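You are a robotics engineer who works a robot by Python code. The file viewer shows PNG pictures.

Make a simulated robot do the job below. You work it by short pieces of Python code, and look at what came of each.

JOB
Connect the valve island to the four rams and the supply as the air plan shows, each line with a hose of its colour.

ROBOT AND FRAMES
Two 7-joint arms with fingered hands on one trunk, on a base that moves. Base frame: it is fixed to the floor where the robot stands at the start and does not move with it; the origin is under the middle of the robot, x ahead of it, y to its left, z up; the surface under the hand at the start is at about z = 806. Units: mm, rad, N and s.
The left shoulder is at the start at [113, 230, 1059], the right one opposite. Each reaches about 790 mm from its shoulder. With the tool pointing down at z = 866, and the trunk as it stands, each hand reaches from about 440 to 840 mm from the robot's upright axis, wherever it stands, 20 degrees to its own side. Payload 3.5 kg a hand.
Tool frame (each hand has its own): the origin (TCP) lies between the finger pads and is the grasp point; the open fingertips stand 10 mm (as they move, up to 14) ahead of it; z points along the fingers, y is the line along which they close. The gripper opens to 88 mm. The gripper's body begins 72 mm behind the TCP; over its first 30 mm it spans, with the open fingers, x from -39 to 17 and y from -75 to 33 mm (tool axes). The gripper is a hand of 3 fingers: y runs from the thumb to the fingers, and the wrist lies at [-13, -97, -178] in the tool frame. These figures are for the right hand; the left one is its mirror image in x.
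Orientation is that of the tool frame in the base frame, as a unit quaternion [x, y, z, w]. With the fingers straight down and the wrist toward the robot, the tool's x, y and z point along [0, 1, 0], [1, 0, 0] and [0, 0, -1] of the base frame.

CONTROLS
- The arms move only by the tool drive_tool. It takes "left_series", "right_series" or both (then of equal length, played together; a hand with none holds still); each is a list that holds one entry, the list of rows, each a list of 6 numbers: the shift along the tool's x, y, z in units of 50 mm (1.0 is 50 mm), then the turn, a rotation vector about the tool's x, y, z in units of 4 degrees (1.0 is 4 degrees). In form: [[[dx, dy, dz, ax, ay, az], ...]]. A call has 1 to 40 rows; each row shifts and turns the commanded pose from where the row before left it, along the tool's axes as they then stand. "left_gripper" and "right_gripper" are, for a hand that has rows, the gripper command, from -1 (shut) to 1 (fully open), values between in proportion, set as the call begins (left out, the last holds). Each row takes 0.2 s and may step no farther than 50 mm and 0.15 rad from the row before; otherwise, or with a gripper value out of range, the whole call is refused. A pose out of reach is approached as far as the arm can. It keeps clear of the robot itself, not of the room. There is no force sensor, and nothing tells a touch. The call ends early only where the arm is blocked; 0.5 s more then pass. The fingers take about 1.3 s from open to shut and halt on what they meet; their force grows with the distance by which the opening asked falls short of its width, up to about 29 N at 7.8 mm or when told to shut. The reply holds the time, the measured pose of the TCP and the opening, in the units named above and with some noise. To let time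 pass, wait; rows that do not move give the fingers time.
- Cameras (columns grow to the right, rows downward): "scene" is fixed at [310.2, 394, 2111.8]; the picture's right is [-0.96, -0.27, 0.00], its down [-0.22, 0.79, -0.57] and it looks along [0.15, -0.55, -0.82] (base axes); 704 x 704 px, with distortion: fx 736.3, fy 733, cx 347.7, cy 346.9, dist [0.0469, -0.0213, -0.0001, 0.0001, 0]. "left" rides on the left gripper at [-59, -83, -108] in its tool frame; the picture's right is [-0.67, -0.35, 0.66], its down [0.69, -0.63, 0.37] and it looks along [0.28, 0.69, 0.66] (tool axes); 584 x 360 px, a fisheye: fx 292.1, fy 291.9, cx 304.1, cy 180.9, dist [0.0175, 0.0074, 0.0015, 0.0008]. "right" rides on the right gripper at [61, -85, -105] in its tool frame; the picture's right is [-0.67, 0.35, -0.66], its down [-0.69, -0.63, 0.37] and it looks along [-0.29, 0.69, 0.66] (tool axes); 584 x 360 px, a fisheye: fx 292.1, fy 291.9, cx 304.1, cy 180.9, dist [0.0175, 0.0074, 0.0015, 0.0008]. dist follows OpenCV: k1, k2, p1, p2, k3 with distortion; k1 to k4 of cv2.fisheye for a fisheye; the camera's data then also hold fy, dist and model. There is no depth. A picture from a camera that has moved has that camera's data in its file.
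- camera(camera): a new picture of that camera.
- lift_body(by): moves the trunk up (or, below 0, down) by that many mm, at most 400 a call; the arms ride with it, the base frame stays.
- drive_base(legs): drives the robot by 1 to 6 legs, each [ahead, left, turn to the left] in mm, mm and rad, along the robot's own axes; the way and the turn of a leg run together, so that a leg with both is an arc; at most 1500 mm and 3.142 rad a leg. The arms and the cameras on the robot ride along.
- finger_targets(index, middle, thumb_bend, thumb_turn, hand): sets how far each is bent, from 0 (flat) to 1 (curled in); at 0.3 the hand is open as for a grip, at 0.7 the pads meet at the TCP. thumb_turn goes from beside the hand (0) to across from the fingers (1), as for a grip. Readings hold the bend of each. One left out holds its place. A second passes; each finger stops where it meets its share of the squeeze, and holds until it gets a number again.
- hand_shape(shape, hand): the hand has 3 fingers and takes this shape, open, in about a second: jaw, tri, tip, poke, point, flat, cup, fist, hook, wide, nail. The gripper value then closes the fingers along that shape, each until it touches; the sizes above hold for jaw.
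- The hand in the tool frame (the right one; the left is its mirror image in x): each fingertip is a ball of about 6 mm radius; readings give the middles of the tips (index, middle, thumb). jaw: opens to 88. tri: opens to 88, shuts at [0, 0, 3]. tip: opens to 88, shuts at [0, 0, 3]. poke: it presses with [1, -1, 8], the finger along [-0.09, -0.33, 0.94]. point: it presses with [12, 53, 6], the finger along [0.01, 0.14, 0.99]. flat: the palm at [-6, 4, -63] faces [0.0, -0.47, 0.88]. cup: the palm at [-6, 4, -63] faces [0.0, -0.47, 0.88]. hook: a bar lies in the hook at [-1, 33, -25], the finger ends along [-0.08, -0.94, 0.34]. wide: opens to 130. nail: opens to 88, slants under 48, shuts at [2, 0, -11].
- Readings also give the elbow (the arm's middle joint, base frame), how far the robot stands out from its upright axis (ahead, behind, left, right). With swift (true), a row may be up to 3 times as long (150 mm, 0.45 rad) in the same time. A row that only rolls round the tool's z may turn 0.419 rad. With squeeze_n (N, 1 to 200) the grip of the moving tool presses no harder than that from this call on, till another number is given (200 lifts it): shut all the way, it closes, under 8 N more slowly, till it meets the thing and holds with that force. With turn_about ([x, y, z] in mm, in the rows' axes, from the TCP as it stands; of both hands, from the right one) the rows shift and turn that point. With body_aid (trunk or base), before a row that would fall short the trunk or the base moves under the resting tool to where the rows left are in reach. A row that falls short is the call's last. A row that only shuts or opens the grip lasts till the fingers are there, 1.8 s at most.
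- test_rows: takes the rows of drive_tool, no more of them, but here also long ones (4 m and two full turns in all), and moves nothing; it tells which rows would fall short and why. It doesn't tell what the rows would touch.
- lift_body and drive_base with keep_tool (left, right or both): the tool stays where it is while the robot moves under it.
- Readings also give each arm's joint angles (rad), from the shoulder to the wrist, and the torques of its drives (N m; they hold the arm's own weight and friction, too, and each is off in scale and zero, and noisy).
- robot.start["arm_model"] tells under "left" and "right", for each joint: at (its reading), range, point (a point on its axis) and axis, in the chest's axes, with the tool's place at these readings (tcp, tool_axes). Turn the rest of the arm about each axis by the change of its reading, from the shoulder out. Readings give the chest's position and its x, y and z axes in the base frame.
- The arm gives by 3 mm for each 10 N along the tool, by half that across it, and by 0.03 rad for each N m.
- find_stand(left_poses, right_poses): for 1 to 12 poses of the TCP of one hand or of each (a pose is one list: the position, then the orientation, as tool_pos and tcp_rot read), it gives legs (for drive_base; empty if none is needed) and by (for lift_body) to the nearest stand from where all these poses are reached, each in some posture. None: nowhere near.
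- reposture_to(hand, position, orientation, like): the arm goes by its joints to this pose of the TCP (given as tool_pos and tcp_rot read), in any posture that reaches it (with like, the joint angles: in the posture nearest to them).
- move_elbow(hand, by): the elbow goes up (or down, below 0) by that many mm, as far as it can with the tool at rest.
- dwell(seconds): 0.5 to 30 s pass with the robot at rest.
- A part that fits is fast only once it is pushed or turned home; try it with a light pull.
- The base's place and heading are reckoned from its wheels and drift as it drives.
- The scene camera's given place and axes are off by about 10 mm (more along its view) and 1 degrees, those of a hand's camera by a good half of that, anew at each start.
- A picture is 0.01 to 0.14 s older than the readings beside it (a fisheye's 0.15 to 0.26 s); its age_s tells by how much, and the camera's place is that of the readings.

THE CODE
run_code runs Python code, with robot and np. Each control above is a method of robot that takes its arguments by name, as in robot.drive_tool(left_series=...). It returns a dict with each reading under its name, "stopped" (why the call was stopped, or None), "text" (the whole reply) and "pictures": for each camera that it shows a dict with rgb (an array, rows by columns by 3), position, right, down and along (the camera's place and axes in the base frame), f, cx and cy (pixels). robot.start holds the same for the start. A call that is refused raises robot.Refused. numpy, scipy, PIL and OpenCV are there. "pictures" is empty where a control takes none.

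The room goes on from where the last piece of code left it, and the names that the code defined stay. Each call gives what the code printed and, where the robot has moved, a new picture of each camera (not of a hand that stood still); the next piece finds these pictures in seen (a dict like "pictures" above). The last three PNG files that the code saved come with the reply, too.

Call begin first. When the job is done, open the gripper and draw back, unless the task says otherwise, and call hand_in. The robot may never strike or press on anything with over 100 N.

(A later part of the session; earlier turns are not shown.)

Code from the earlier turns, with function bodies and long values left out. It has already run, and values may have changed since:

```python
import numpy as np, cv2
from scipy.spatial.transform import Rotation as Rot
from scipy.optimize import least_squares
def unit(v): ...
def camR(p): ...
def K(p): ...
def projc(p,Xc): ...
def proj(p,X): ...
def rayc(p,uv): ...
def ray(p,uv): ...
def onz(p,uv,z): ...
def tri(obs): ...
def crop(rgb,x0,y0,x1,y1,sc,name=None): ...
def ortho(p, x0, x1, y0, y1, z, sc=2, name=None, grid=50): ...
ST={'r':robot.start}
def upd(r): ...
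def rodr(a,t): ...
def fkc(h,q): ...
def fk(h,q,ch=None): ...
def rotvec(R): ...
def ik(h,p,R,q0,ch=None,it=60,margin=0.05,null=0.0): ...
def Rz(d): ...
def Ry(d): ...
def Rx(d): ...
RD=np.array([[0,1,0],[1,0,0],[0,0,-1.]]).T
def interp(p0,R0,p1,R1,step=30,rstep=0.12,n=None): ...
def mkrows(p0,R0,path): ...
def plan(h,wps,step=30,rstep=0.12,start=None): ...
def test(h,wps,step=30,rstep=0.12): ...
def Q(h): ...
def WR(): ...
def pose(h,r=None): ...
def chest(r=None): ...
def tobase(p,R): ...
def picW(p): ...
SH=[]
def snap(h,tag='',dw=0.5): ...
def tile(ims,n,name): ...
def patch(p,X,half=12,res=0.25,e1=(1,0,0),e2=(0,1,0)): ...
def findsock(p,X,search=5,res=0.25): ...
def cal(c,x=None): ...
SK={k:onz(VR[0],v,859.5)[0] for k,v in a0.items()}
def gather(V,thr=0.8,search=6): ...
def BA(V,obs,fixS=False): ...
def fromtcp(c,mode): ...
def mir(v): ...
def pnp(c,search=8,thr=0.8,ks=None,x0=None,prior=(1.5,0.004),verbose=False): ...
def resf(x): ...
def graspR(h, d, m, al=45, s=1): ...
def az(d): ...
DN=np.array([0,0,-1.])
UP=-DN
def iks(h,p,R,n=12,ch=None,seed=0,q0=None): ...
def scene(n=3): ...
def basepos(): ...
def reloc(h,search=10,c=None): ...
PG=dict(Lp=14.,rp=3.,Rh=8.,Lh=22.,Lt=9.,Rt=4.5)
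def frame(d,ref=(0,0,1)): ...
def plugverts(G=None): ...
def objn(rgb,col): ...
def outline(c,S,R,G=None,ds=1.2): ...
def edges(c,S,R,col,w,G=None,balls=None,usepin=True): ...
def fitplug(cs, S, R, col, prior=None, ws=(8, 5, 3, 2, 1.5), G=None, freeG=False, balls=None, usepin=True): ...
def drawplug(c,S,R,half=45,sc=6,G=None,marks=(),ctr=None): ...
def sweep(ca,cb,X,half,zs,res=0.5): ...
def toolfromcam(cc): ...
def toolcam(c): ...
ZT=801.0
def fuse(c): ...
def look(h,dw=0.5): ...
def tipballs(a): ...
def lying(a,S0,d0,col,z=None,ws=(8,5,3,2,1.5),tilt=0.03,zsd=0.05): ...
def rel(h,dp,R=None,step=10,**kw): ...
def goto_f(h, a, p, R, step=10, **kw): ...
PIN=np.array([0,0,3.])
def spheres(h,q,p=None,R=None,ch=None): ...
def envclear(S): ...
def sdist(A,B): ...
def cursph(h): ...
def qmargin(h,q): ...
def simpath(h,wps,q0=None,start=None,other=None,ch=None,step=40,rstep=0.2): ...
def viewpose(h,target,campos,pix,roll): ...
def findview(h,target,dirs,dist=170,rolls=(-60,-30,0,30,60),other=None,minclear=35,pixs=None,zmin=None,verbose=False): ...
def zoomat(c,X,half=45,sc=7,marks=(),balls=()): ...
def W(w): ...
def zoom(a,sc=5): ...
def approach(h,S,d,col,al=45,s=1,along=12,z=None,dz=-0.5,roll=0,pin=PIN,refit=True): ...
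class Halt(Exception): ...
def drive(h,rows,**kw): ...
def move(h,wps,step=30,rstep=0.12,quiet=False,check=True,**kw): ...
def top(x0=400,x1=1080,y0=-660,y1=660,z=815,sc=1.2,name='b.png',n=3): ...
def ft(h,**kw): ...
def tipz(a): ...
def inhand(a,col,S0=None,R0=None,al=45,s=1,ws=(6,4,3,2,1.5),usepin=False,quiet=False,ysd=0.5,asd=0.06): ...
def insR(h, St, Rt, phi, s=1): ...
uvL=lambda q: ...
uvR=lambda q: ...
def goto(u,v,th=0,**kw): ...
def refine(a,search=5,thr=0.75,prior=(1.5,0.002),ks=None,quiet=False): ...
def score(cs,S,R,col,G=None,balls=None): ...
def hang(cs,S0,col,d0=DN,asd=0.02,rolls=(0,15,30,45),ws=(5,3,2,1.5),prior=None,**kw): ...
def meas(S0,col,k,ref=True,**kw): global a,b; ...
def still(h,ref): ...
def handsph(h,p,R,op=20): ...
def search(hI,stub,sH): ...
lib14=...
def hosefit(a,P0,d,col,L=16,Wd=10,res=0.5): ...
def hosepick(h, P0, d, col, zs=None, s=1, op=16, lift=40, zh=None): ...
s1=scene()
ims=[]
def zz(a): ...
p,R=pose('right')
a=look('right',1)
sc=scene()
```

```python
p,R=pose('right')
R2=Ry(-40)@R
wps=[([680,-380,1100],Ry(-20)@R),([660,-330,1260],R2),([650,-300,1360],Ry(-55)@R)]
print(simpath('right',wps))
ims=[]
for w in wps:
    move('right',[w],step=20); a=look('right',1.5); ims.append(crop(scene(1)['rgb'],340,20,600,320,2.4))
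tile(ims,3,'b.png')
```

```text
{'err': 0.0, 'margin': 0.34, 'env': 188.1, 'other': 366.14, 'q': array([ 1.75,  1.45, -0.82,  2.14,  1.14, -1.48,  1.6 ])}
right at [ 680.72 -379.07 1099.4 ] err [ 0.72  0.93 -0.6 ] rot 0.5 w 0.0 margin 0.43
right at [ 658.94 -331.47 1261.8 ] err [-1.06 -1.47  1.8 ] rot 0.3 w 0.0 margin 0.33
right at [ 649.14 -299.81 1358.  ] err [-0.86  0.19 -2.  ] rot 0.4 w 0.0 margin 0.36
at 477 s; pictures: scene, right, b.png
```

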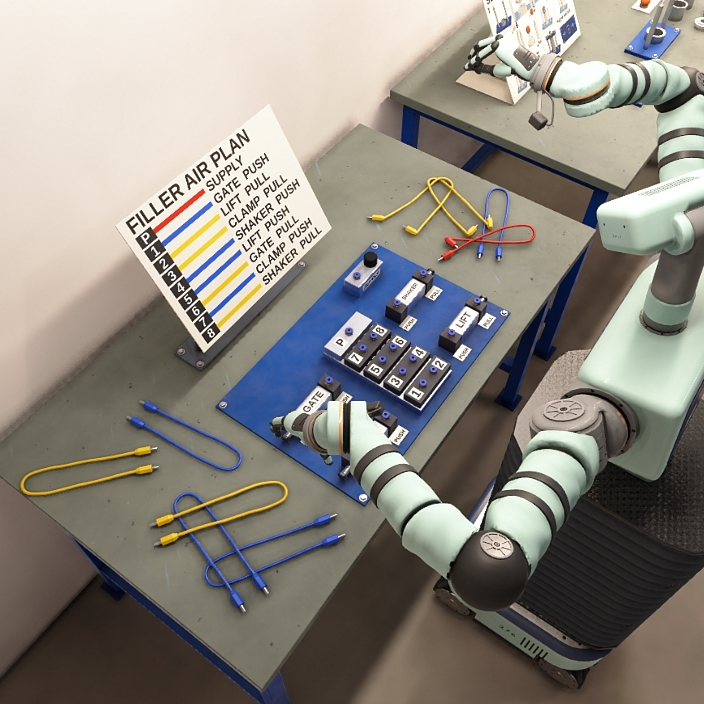

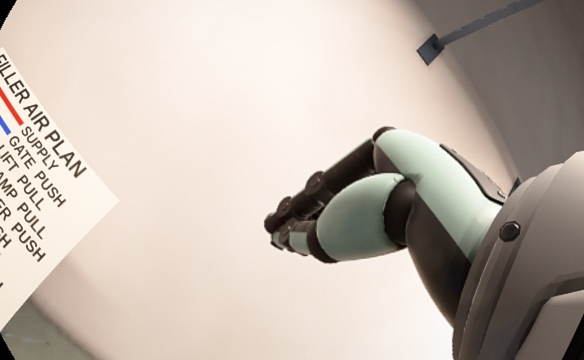

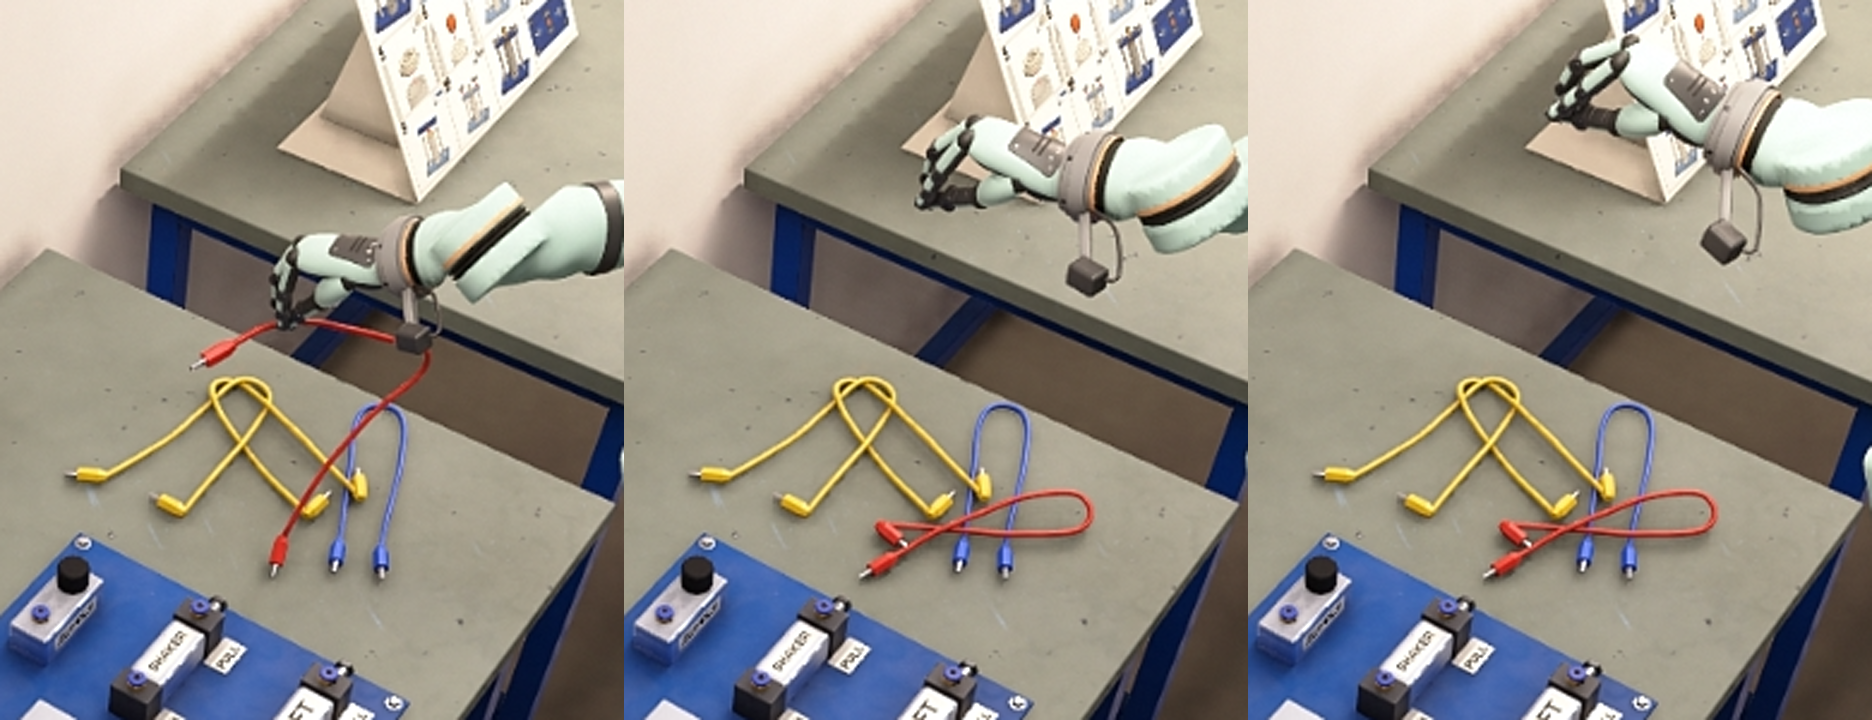

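```python
cands=[c for c in SH if c['h']=='right' and abs(c['tp'][2]-950)<5 and abs(c['tp'][1]+418)<5]; A=fuse(cands[-1])
off=np.array([380,130])-0.42
T1=tri([(A,np.array([201.3,133.])),(sc,np.array([220,512])/6+off)]); T2=tri([(A,np.array([237.4,175.7])),(sc,np.array([305,447])/6+off)]); T3=tri([(A,np.array([263.,204])),(sc,np.array([358,403])/6+off)])
print(T1,T2,T3,A['tp'],unit(T1[0]-T2[0]),unit(T2[0]-T3[0]),np.linalg.norm(T1[0]-T2[0]),np.linalg.norm(T3[0]-T2[0]),sep='\n')
drive('right',[[0]*6],grip=W(20),squeeze_n=200)
move('right',[([620,-380,1100],Rz(-20)@RD),([590,-430,950],Rz(-20)@RD)],step=30); a=look('right'); ortho(a,480,780,-620,-280,806,3,'a.png');
```

```text
(array([ 748.36, -344.7 ,  907.77]), array([ 0.14, -0.08,  0.28,  0.48]))
(array([ 734.87, -381.94,  921.4 ]), array([ 0.03, -0.02,  0.06,  0.11]))
(array([ 725.17, -403.49,  932.44]), array([ 0.07, -0.04,  0.12,  0.28]))
[ 708.59 -419.51  950.6 ]
[ 0.32  0.89 -0.33]
[ 0.37  0.83 -0.42]
41.89166609998647
26.07839146284447
right at [ 588.71 -430.94  948.4 ] err [-1.29 -0.94 -1.6 ] rot 0.4 w 19.1 margin 0.27
at 485 s; pictures: scene, right, a.png
```

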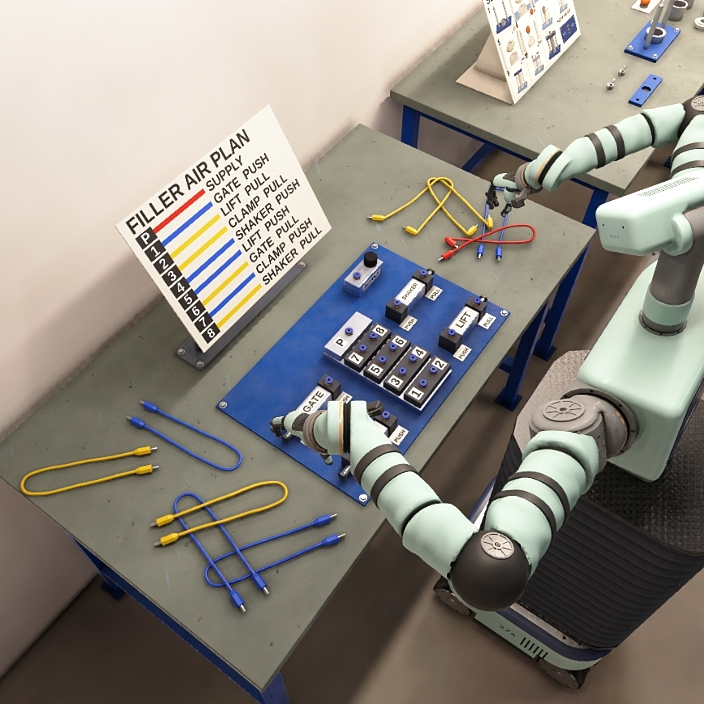

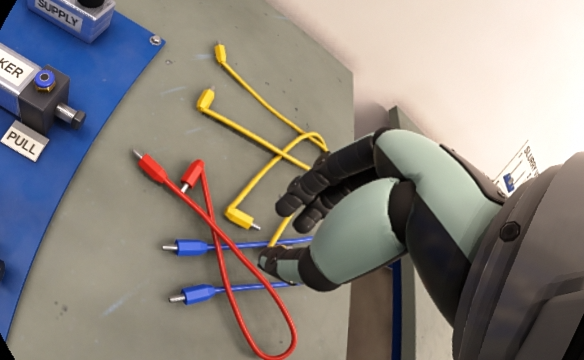

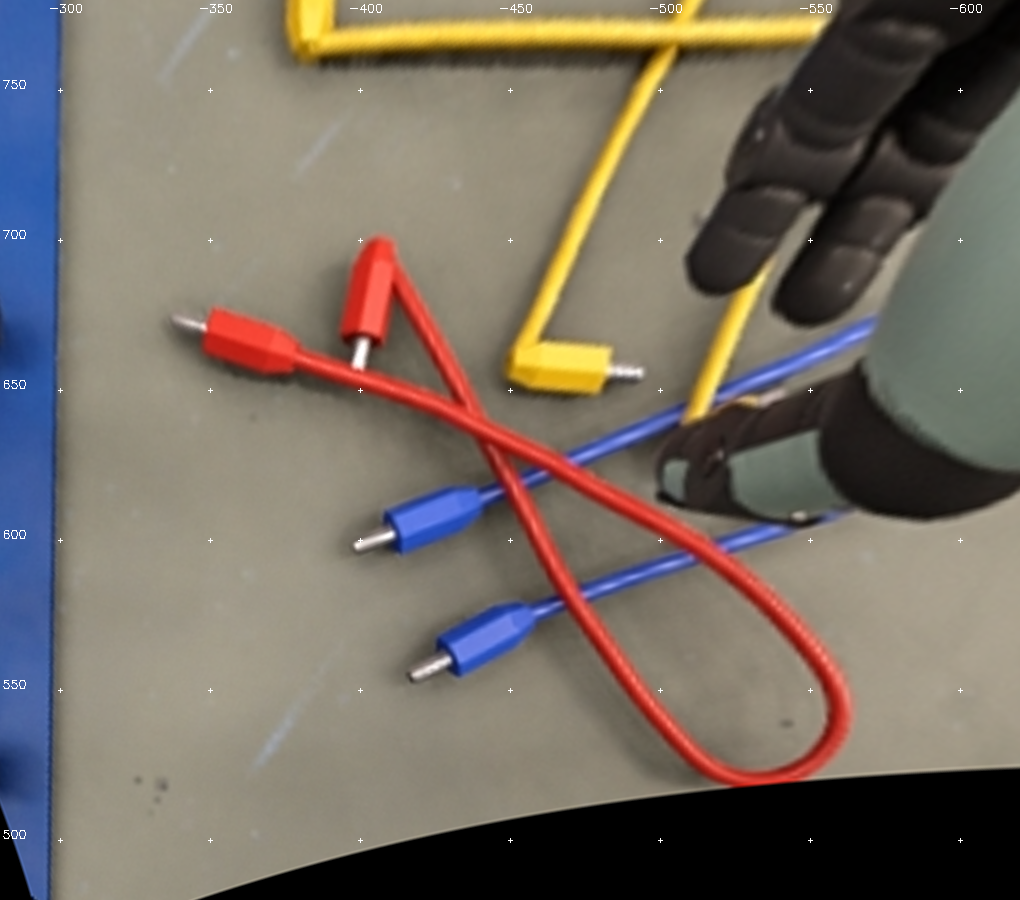

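```python
S,R,info=lying(a,[669,-350],az(72),'r',tilt=0.1,zsd=0.5); print(S,R[:,2],info['rms'])
drive('right',[[0]*6],grip=W(24))
a,S=approach('right',S,R[:,2],'r',al=0,along=11,dz=0)
print(tipz(a),ST['r']['right_joint torques']); ims=[zoom(a)]
dz=806.8-tipz(a).min(); rel('right',[0,0,min(dz,0)]); a=look('right'); print(tipz(a),ST['r']['right_joint torques'])
drive('right',[[0]*6],grip=-1,squeeze_n=8); a=look('right'); print(ST['r']['right_grip_width'],a['tips'].ravel(),tipz(a)); ims.append(zoom(a))
rel('right',[0,0,30],step=6); a=look('right'); w=ST['r']['right_grip_width']; print(w,a['tips'].ravel()); ims.append(zoom(a))
tile(ims,3,'a.png')
```

```text
[ 668.84 -350.11  808.15] [ 0.34  0.94 -0.07] 0.11482039664010968
refit [ 1.18 -2.1   0.  ] 2.614649266414893 0.2 [58]
approach err [-0.92  0.53 -0.29] tips [  6.9  17.5   4.6  -0.3 -17.8   3. ]
[806.28 808.57 807.74] [12.15, 6.1, 5.37, 0.73, -0.35, -0.11, 0.02]
right at [ 664.76 -362.16  810.9 ] err [0.  0.  0.1] rot 0.0 w 22.8 margin 0.70
[806.34 808.63 807.8 ] [12.17, 6.13, 5.5, 0.71, -0.3, -0.13, 0.01]
11.1 [  7.1   9.6   3.9  -6.9  11.7   1.9   0.  -12.    2.1] [806.66 808.66 808.37]
right at [ 666.61 -361.69  840.4 ] err [ 1.75  0.75 -0.1 ] rot 0.1 w 11.0 margin 0.65
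11.0 [  7.1   9.6   3.9  -6.9  11.7   1.9   0.  -12.    2.1]
at 496 s; pictures: scene, right, a.png
```

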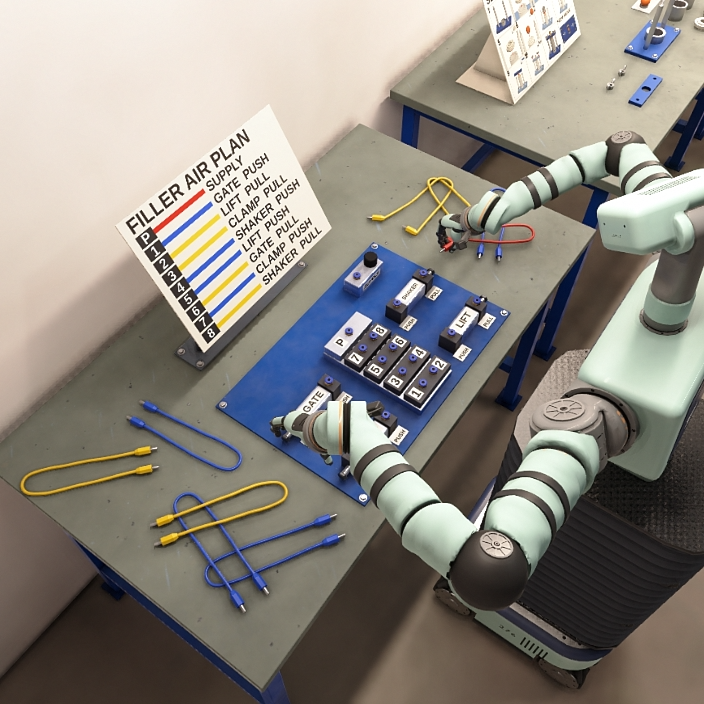

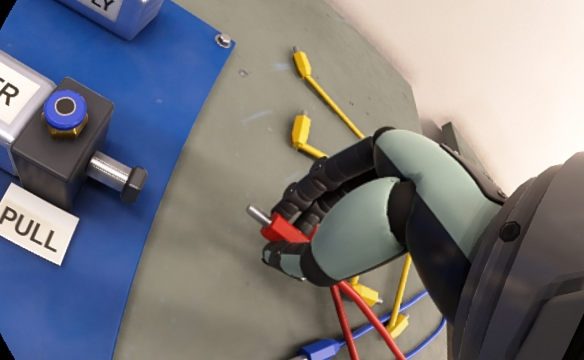

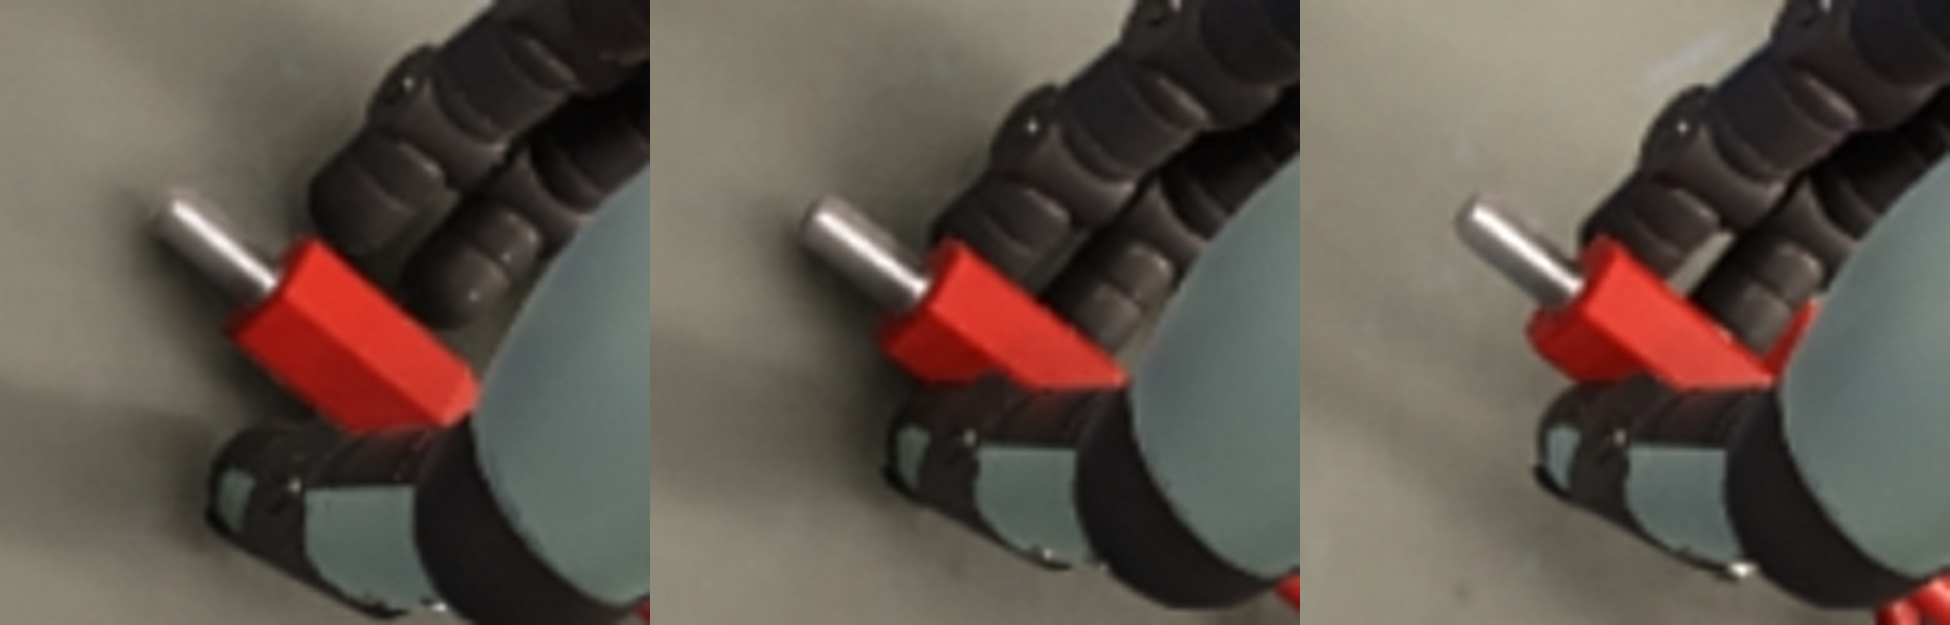

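```python
lib15=r'''
def inhand(a,col,S0=None,R0=None,al=0,s=1,along=11,ws=(6,4,3,2,1.5),usepin=False,quiet=False,ysd=0.6,asd=0.06,multi=None):
    tc=toolcam(a); t=a['tips']; sx=(1 if a['h']=='right' else -1); sg=s*sx
    mid=0.25*(t[0]+t[1])+0.5*t[2]; yv=np.array([0,1.,0])
    def mk(al):
        d=np.array([sg*np.cos(np.radians(al)),0,np.sin(np.radians(al))]); return mid+along*d,np.array([np.cross(yv,d),yv,d]).T
    inits=[(S0,R0)] if S0 is not None else [mk(al)]
    for m in (multi or []): inits.append(mk(m))
    def pr(S,R):
        v=mid-S; v=v-R[:,2]*(v@R[:,2])
        return np.r_[(v@yv)/ysd,(R[:,2]@yv)/asd,(R[:,0]@yv)/0.5,(v@np.cross(yv,R[:,2]))/2.5]
    best=None
    for S0,R0 in inits:
        S,R,info=fitplug([tc],S0,R0,col,prior=pr,ws=ws,usepin=usepin,balls=[(t[2],8),(t[0],5.5)]); info['score']=score([tc],S,R,col)
        if best is None or info['score']>best[2]['score']: best=S,R,info
    S,R,info=best
    v=mid-S; info['along']=float(v@R[:,2]); n=unit(np.cross(yv,R[:,2]))*sg; info['off']=float(v@n); info['al']=float(np.degrees(np.arctan2(R[2,2],sg*R[0,2]))); info['yaw']=float(np.degrees(np.arcsin(R[1,2])))
    info['tc']=tc; info['roll']=float(np.degrees(np.arcsin(R[1,0])))
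    if not quiet: print('inhand tip',S+PG['Lp']*R[:,2],'al %.1f yaw %.1f roll %.0f along %.1f off %.1f rms %.2f'%(info['al'],info['yaw'],info['roll'],info['along'],info['off'],info['rms']),info['n'],'w',ST['r'][a['h']+'_grip_width'])
    return S,R,info
'''
open('lib15.py','w').write(lib15); exec(lib15)
St,Rt,info=inhand(a,'r'); ims=[drawplug(info['tc'],St,Rt,sc=6)]
d=az(85); C=np.array([505,-335,0.])
def leanpose(th,roll,zlow=807.3):
    R=graspR('right',d,rodr(d,np.radians(roll))@DN,th); tips=a['tips']@R.T
    return np.r_[C[:2]-(R@PIN)[:2],zlow-tips[:,2].min()],R
p,R=leanpose(0,0)
move('right',[(pose('right')[0]+[-30,10,25],None),(p+[0,0,45],R),(p+[0,0,6],R)],step=20); a=look('right'); St,Rt,info=inhand(a,'r',St,Rt)
for th,ro in [(20,0),(35,-5),(50,-10)]:
    p,R=leanpose(th,ro); goto_f('right',a,p,R,step=3,rstep=0.06); a=look('right'); print(tipz(a),ST['r']['right_joint torques']); St,Rt,info=inhand(a,'r',St,Rt,multi=[th-15,th-5]); ims.append(drawplug(info['tc'],St,Rt,sc=6))
tile(ims,4,'a.png')
```

```text
inhand tip [26.43 -1.86  2.03] al 3.4 yaw -2.5 roll 22 along -12.1 off -2.0 rms 0.20 [58] w 11.0
right at [ 504.33 -336.67  816.6 ] err [-0.67 -1.67 -0.6 ] rot 0.3 w 8.2 margin 0.09
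inhand tip [26.91 -2.99  0.91] al 0.7 yaw -4.1 roll 15 along -13.0 off -2.7 rms 0.18 [57] w 8.2
right at [ 506.04 -335.82  813.8 ] err [0.59 0.75 0.52] rot 0.1 w 8.5 margin 0.17
[813.47 808.35 811.16] [6.6, 7.23, 3.82, 1.93, -0.22, -0.06, -0.01]
inhand tip [26.94 -2.33  3.55] al 6.7 yaw -2.9 roll 14 along -12.8 off -2.9 rms 0.19 [58] w 8.5
right at [ 505.5  -335.49  813.4 ] err [0.55 1.12 0.17] rot 0.3 w 8.5 margin 0.26
[815.79 807.24 809.86] [5.18, 8.81, 3.61, 1.82, -0.15, -0.1, -0.01]
inhand tip [26.49 -2.47  8.48] al 17.7 yaw -3.4 roll -12 along -12.8 off -3.1 rms 0.18 [63] w 8.5
right at [ 503.57 -337.49  814.  ] err [-1.36 -1.03  0.82] rot 0.3 w 8.5 margin 0.27
[818.82 808.09 809.55] [2.92, 8.43, 4.17, 2.63, -0.02, -0.1, 0.01]
inhand tip [24.1  -3.1  13.62] al 32.0 yaw -4.6 roll -13 along -11.9 off -3.9 rms 0.17 [60] w 8.4
at 507 s; pictures: scene, right
```

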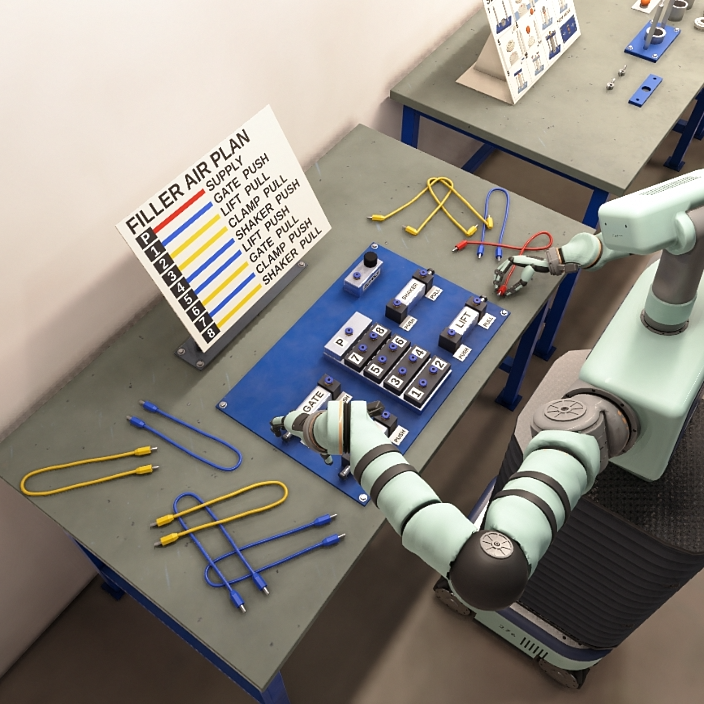

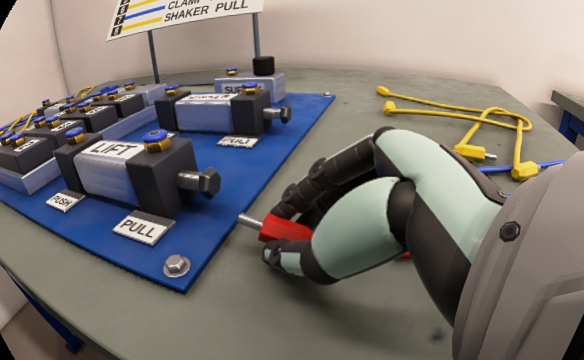

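```python
rel('right',[0,0,50],step=15); a=look('right'); St,Rt,info=inhand(a,'r',St,Rt)
def barpose(h,B,ph,roll=0):
    sx=1 if h=='right' else -1
    f=unit([0.01*sx,0.14,0.99]); u=unit(np.array([0,1.,0])-f*f[1]); A=np.array([f,u,np.cross(f,u)]).T
    f2=az(ph); u2=rodr(f2,np.radians(roll))@UP; R=np.array([f2,u2,np.cross(f2,u2)]).T@A.T
    return np.asarray(B,float)+f2*14-R@np.array([12*sx,53,6.]),R
for B in [(600,-60,1060),(620,-30,1080),(640,-60,1060)]:
  for ph in [-30,-15,0]:
    for roll in [0,30]:
        pl,Rl=barpose('left',B,ph,roll); ql,e,er=ik('left',pl,Rl,Q('left'),it=60,null=0.3)
        Rr=graspR('right',az(ph+90),DN,0); pr_=np.array(B)-21*az(ph+90); qr,e2,er2=ik('right',pr_,Rr,Q('right'),it=60,null=0.3)
        SL=spheres('left',ql,pl,Rl); SR=spheres('right',qr,pr_,Rr)
        print(B,ph,roll,round(e),round(e2),round(qmargin('left',ql),2),round(qmargin('right',qr),2),round(sdist(SL[3:],SR[2:])),round(envclear(SL).min()),ql)
```

```text
right at [ 504.39 -337.39  863.  ] err [ 0.7  -0.17 -1.1 ] rot 0.2 w 6.1 margin 0.31
inhand tip [15.59  0.05 21.74] al 69.6 yaw 0.0 roll 8 along -10.2 off -7.9 rms 0.41 [76] w 6.7
(600, -60, 1060) -30 0 0 0 0.44 0.36 37 24 [ 0.5   0.65 -0.86  2.07 -1.3  -0.78  2.19]
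(600, -60, 1060) -30 30 0 0 0.42 0.36 34 37 [ 0.72  0.95 -1.    2.1  -1.33 -0.73  2.01]
(600, -60, 1060) -15 0 0 0 0.43 0.54 37 36 [ 0.43  0.48 -0.86  2.08 -1.2  -0.98  1.9 ]
(600, -60, 1060) -15 30 0 0 0.33 0.54 34 37 [ 0.51  0.73 -0.84  2.19 -1.06 -0.78  1.43]
(600, -60, 1060) 0 0 0 0 0.49 0.61 37 44 [ 0.44  0.32 -0.91  2.02 -1.17 -1.27  1.79]
(600, -60, 1060) 0 30 0 0 0.31 0.61 34 38 [ 0.45  0.53 -0.85  2.2  -0.98 -1.02  1.16]
(620, -30, 1080) -30 0 0 0 0.42 0.43 37 44 [ 0.54  0.76 -0.82  2.09 -1.23 -0.77  2.25]
(620, -30, 1080) -30 30 0 0 0.43 0.43 34 57 [ 0.78  1.06 -1.01  2.08 -1.34 -0.75  2.16]
(620, -30, 1080) -15 0 0 0 0.39 0.62 37 44 [ 0.48  0.58 -0.8   2.12 -1.08 -0.97  1.91]
(620, -30, 1080) -15 30 0 0 0.32 0.62 34 57 [ 0.63  0.9  -0.88  2.19 -0.97 -0.86  1.58]
(620, -30, 1080) 0 0 0 0 0.44 0.78 37 49 [ 0.49  0.42 -0.85  2.08 -1.05 -1.26  1.78]
(620, -30, 1080) 0 30 0 0 0.28 0.78 34 57 [ 0.56  0.7  -0.86  2.24 -0.82 -1.12  1.27]
(640, -60, 1060) -30 0 0 0 0.57 0.44 37 17 [ 0.6   0.65 -0.86  1.95 -1.3  -0.78  2.29]
(640, -60, 1060) -30 30 0 0 0.56 0.44 34 37 [ 0.82  0.92 -1.04  1.95 -1.38 -0.72  2.15]
(640, -60, 1060) -15 0 0 0 0.55 0.66 37 19 [ 0.58  0.52 -0.9   1.97 -1.11 -1.06  2.02]
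(640, -60, 1060) -15 30 0 0 0.45 0.66 34 37 [ 0.72  0.81 -0.99  2.06 -1.01 -0.91  1.64]
(640, -60, 1060) 0 0 0 0 0.6 0.76 37 23 [ 0.6   0.38 -0.95  1.91 -1.03 -1.38  1.91]
(640, -60, 1060) 0 30 0 0 0.42 0.76 34 37 [ 0.74  0.68 -1.05  2.09 -0.8  -1.28  1.44]
at 511 s; pictures: scene, right
```

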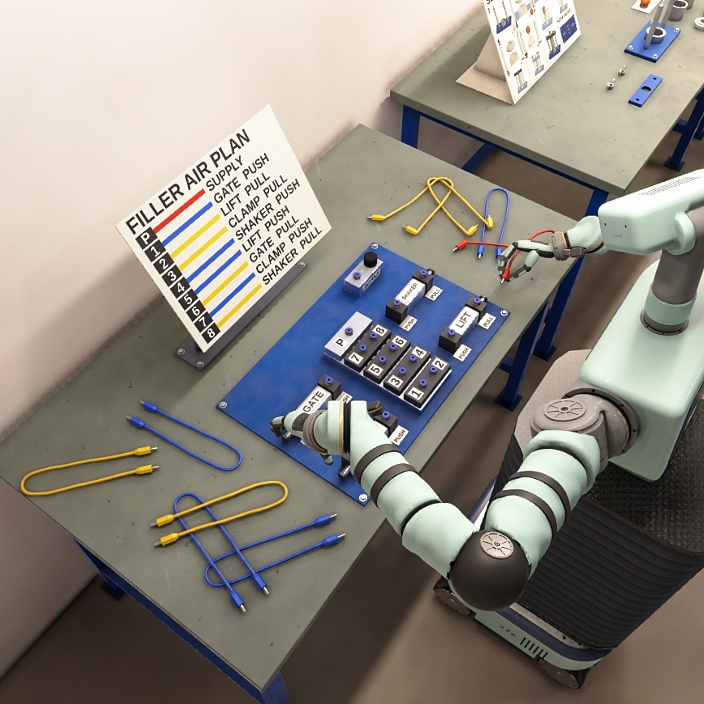

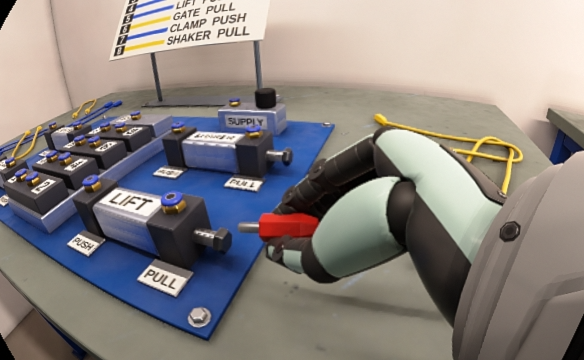

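```python
print(a['tips']); im1=drawplug(info['tc'],St,Rt,sc=7)
St,Rt,info=inhand(a,'r',multi=[50,60,70,80]); 
tile([im1,drawplug(info['tc'],St,Rt,sc=7)],2,'c.png'); tile(ims,2,'a.png')
```

```text
[[ 7.1  6.   2.3]
 [-6.4  7.8  1.7]
 [-1.  -8.8  1.3]]
inhand tip [13.9  -0.24 21.89] al 72.0 yaw -0.2 roll 11 along -9.4 off -7.3 rms 0.42 [75] w 6.7
at 511 s; pictures: c.png, a.png
```

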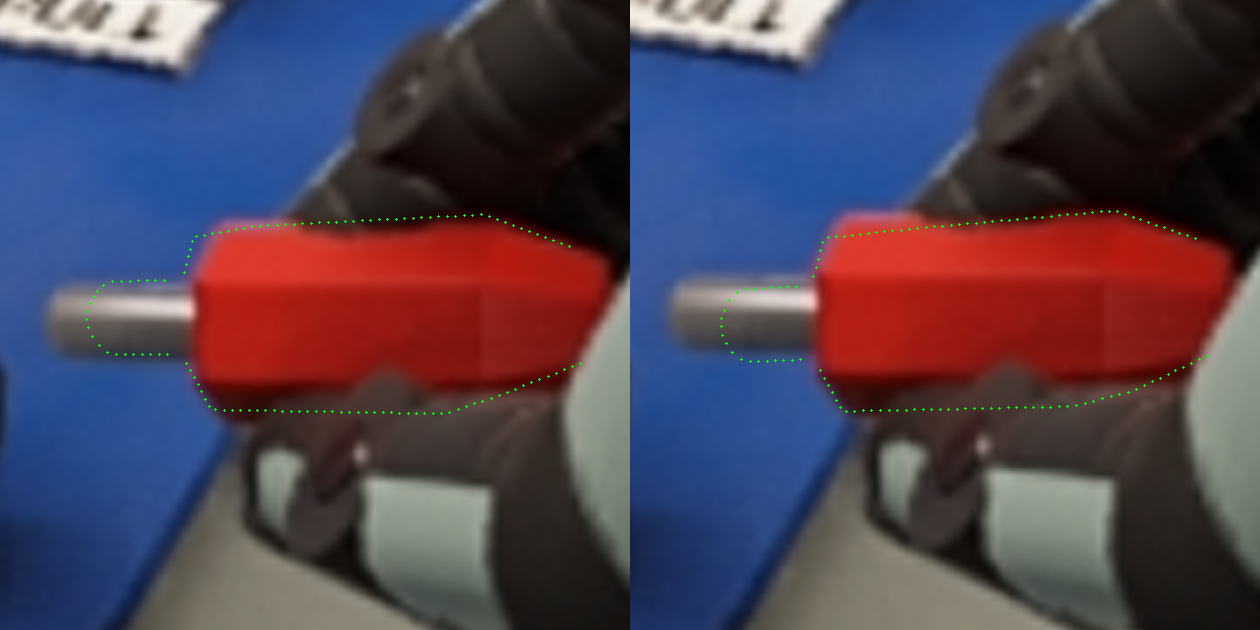

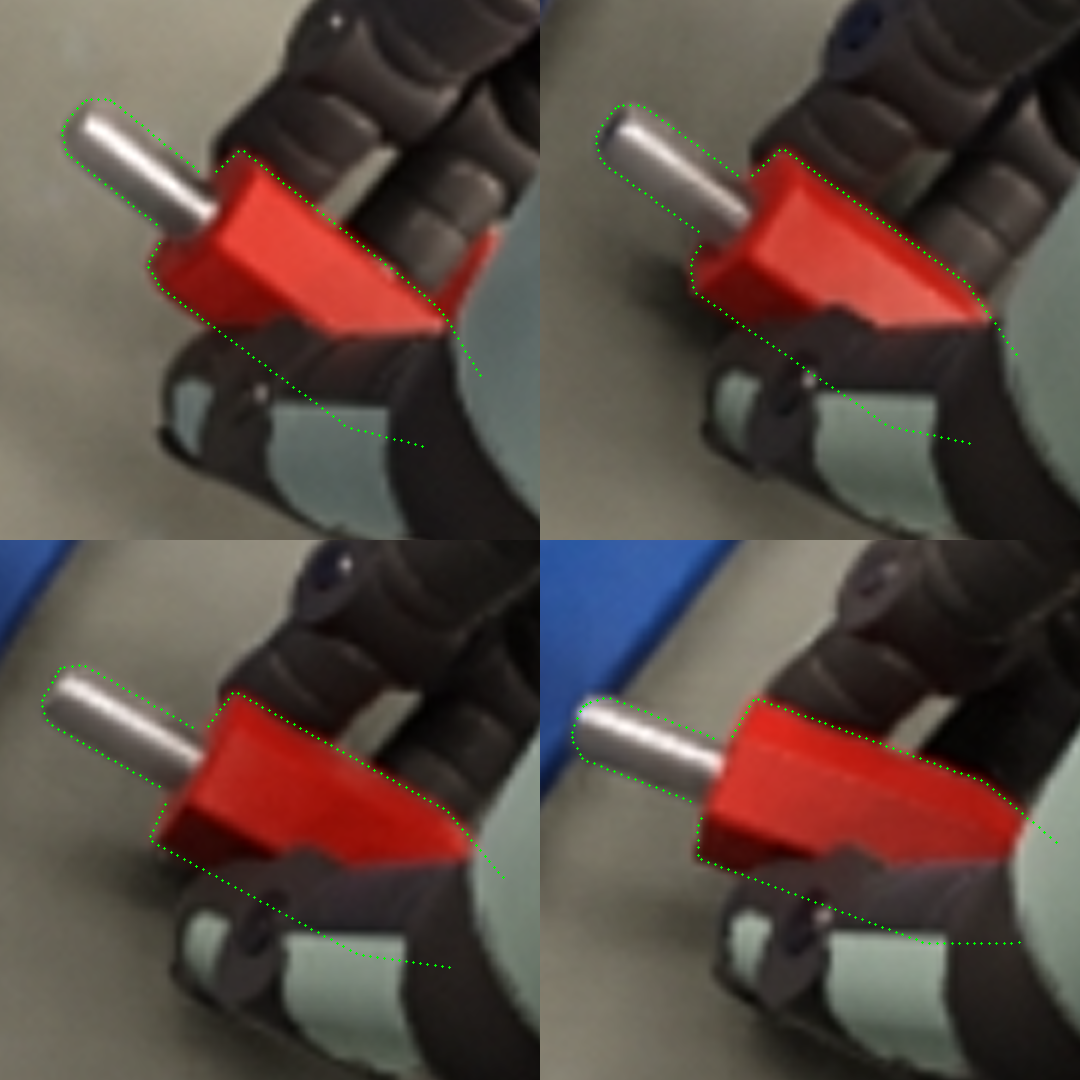

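```python
Rr=graspR('right',az(75),DN,20)
move('right',[([540,-300,930],Rr)],step=25); a=look('right'); im0=zoom(a)
Xp=a['fp']+a['fR']@[5,0,8]
V=findview('left',Xp,[az(100)+[0,0,.2],az(80)+[0,0,.2],az(60)+[0,0,.3],az(80)+[0,0,.5]],dist=170,verbose=True)
move('left',[([560,50,1040],None),V[0][1:3]],step=45); b=look('left'); a=look('right'); print(a['tips'].ravel())
tw=a['tips']@a['fR'].T+a['fp']
tile([im0,zoom(a),zoomat(b,Xp,balls=tw)],3,'a.png')
```

```text
right at [ 538.36 -298.69  929.4 ] err [-1.64  1.31 -0.6 ] rot 0.2 w 6.6 margin 0.01
2.3 [ 610.83 -243.37  946.77] [ 1.44  0.54 -1.42  1.7   0.33 -0.33  0.81] (np.float64(71.80764374385409), np.float64(44.120041029049034), 0, 30)
2.24 [ 596.77 -254.2   949.  ] [ 1.3   0.51 -1.33  1.56  0.28  0.09  0.93] (np.float64(76.55404620523443), np.float64(35.176033143785006), 0, 0)
2.13 [ 606.63 -236.    906.84] [ 1.44  0.53 -1.5   1.57  0.75 -0.15  0.83] (np.float64(47.49408461515381), np.float64(54.643697668601504), 0, 0)
1.94 [ 596.77 -247.56  916.28] [ 1.24  0.49 -1.36  1.48  0.46  0.13  1.18] (np.float64(40.444778508889726), np.float64(46.720259447537074), 0, -30)
left at [ 613.94 -243.31  945.1 ] err [ 3.11  0.05 -1.67] rot 0.3 w 86.0 margin 0.80
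[ 7.4  8.   3.3 -7.7  7.7  2.6  0.6 -9.7  2.8]
at 519 s; pictures: scene, right, left, a.png
```

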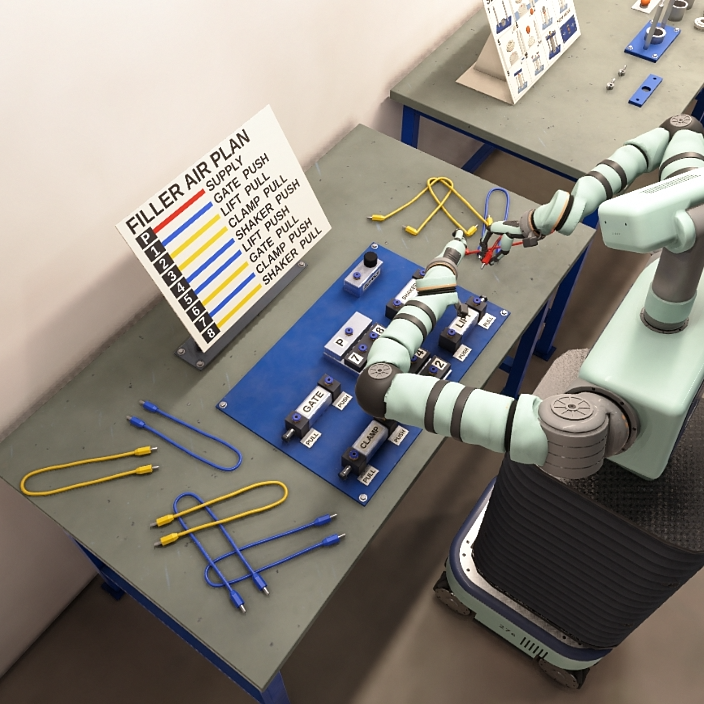

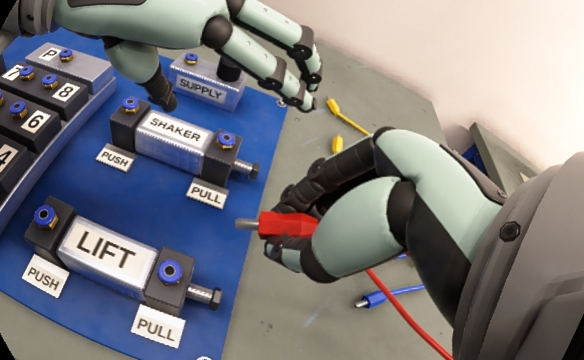

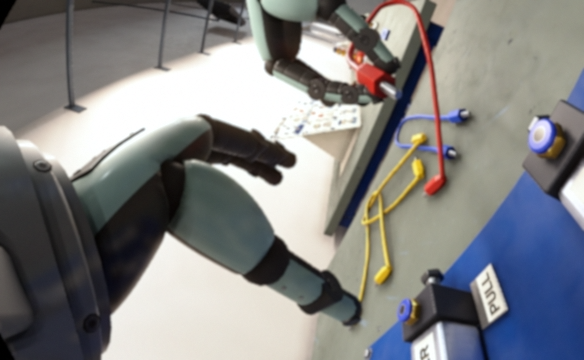

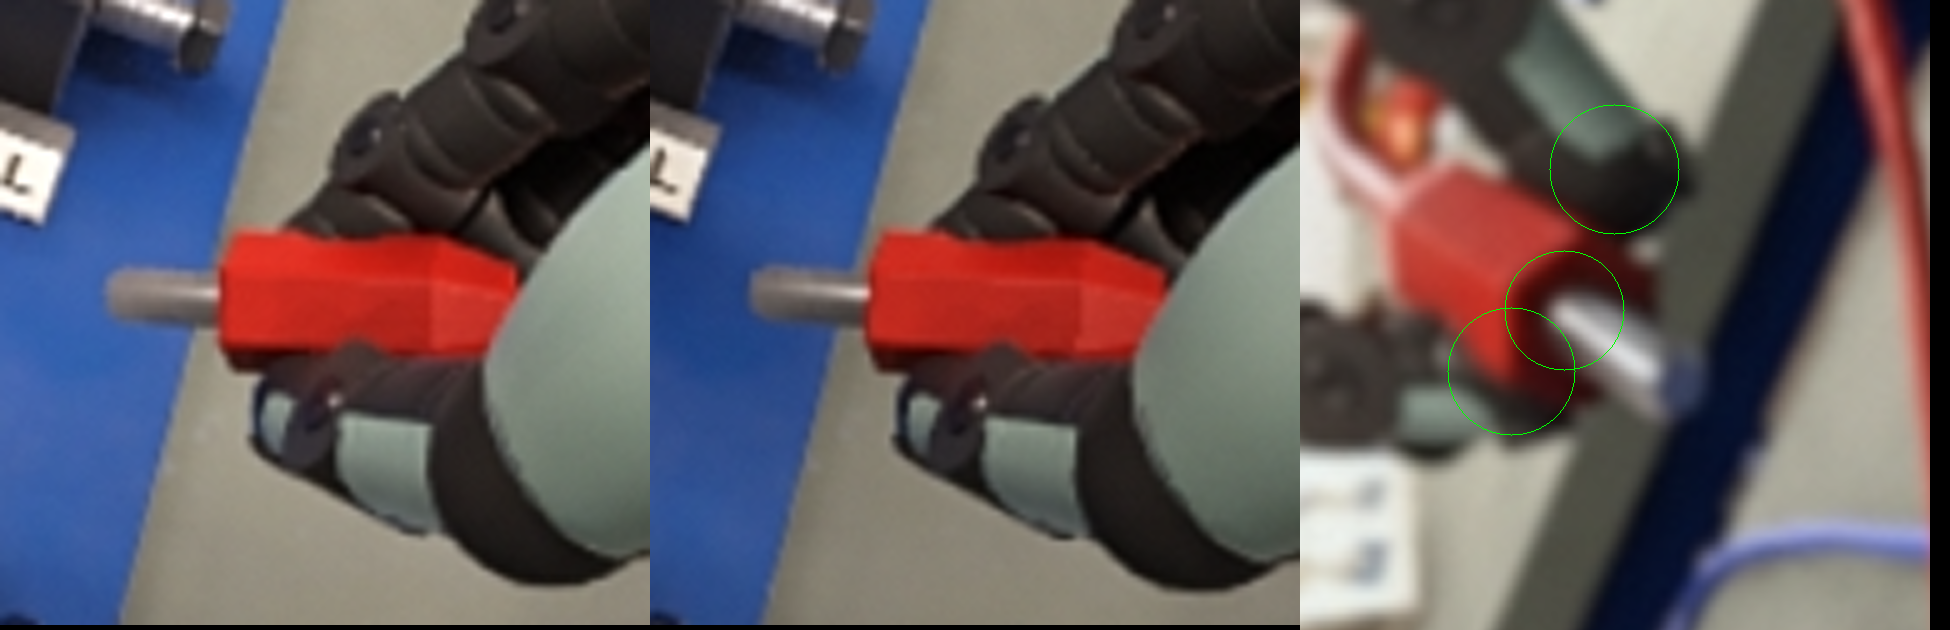

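```python
uL=lambda q:proj(b,Xp)[0]+np.array(q)/7-45; uR=lambda q:np.array([215,165])+np.array(q)/5-0.4
T1,e1=tri([(b,uL((1680-1300,385))),(a,uR((755-650,291)))]); T2,e2=tri([(b,uL((1560-1300,305))),(a,uR((885-650,296)))]); print(T1,e1,T2,e2,unit(T1-T2),np.linalg.norm(T1-T2))
def fit2(cs,S0,d0,col,asd=0.3,**kw): return hang(cs,S0,col,d0=unit(d0),asd=asd,**kw)
S,R,info=fit2([a,b],T1-14.2*unit(T1-T2),T1-T2,'r',ws=(4,3,2,1.5),balls=tipballs(a))
St=a['fR'].T@(S-a['fp']); Rt=a['fR'].T@R; print(St,Rt[:,2],info['rms'],info['sd'],a['fR'].T@(T1-a['fp']),St+14.2*Rt[:,2])
tile([drawplug(a,S,R,sc=7),drawplug(b,S,R,sc=7)],2,'a.png')
```

```text
[ 541.06 -273.55  921.69] [-0.52  0.4  -0.2   0.67] [ 540.99 -286.44  929.82] [-0.38  0.29 -0.12  0.44] [ 0.    0.85 -0.53] 15.240800484035002
[13.6  -0.09  6.83] [ 0.66 -0.23  0.72] 0.31769821638539913 [0.67 0.36 0.95 0.05 0.03 0.01] [22.49 -5.34 17.49] [22.95 -3.35 17.01]
at 519 s; pictures: a.png
```

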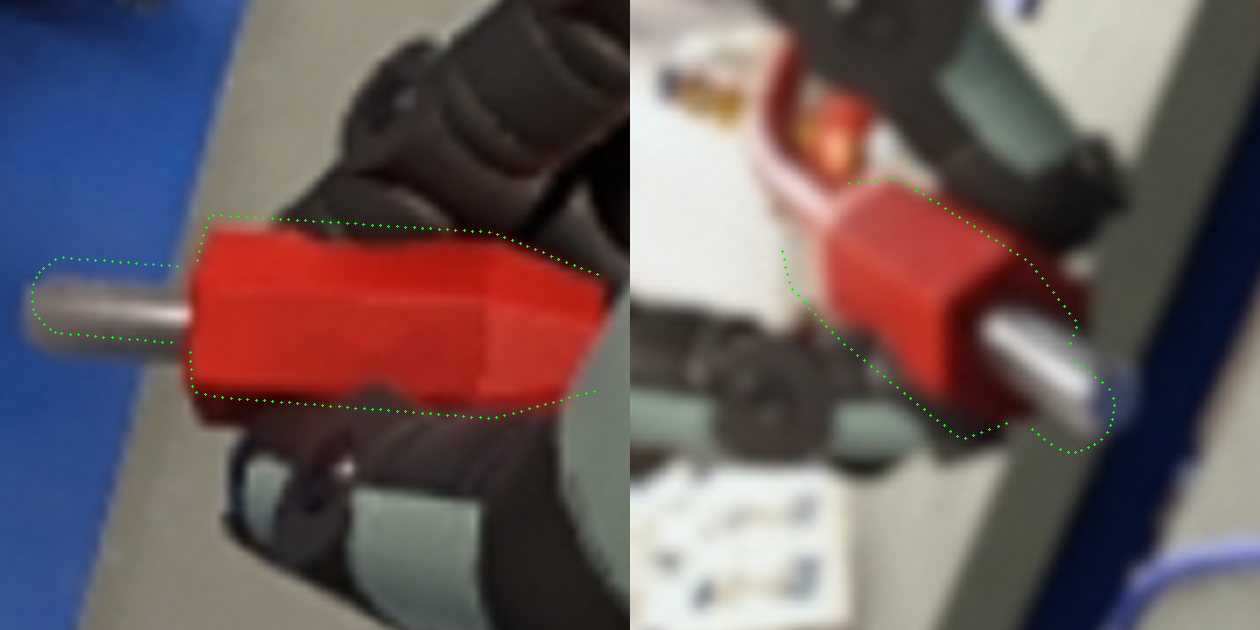

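```python
def axis2(a,la,b,lb):
    T,e=tri([(a,np.array(la[0],float)),(b,np.array(lb[0],float))])
    ra=ray(a,la); rb=ray(b,lb); d=unit(np.cross(np.cross(ra[0],ra[1]),np.cross(rb[0],rb[1])))
    if (proj(a,T-10*d)[0]-la[0])@(np.array(la[1])-la[0])<0: d=-d
    return T,d,e
T,dw,e=axis2(a,[uR((755-650,291)),uR((1160-650,305))],b,[uL((1680-1300,385)),uL((1405-1300,212))])
Tt=a['fR'].T@(T-a['fp']); dt=a['fR'].T@dw; print(Tt,dt,e)
def insR(dt,phi):
    m=unit(np.array([0,0,1.])-dt*dt[2]); A=np.array([dt,m,np.cross(dt,m)]).T; B=np.array([DN,az(phi),np.cross(DN,az(phi))]).T
    return B@A.T
move('left',[([590,-60,1040],Rz(-30)@RD),([560,200,1040],RD)],step=45)
for phi in [-40,-20,0,20]:
    Ri=insR(dt,phi); pt=SK['S']+[0,0,45]-Ri@Tt
    wps=[([660,-290,970],Rot.from_matrix([pose('right')[1],Ri]).mean().as_matrix()),(pt+[-10,-30,30],Ri),(pt,Ri)]
    print(phi,Ri@[57,-85,-118],simpath('right',wps),test('right',wps).split('\n')[0])
```

```text
[22.49 -5.34 17.49] [ 0.64 -0.26  0.73] [-0.2   0.67 -0.52  0.4 ]
left at [ 561.06  201.71 1039.8 ] err [ 1.06  1.71 -0.2 ] rot 0.5 w 86.0 margin 0.16
-40 [-146.11   47.83   27.6 ] {'err': 0.0, 'margin': 0.11, 'env': 57.71, 'other': 251.86, 'q': array([ 1.38,  0.58, -1.3 ,  1.47,  0.61, -1.39,  1.15])} every row is in reach
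-20 [-153.66   -5.03   27.6 ] {'err': 0.0, 'margin': 0.11, 'env': 57.06, 'other': 303.64, 'q': array([ 1.31,  0.72, -1.24,  1.54,  0.52, -0.93,  0.76])} every row is in reach
0 [-142.67  -57.28   27.6 ] {'err': 0.0, 'margin': 0.09, 'env': 56.21, 'other': 350.43, 'q': array([ 1.36,  0.82, -1.34,  1.47,  0.73, -0.39,  0.22])} every row is in reach
20 [-114.48 -102.62   27.6 ] {'err': 0.01, 'margin': 0.09, 'env': 56.09, 'other': 357.03, 'q': array([ 1.72,  0.78, -1.97,  1.24,  0.6 ,  0.39,  0.22])} every row is in reach
at 524 s; pictures: scene, left
```

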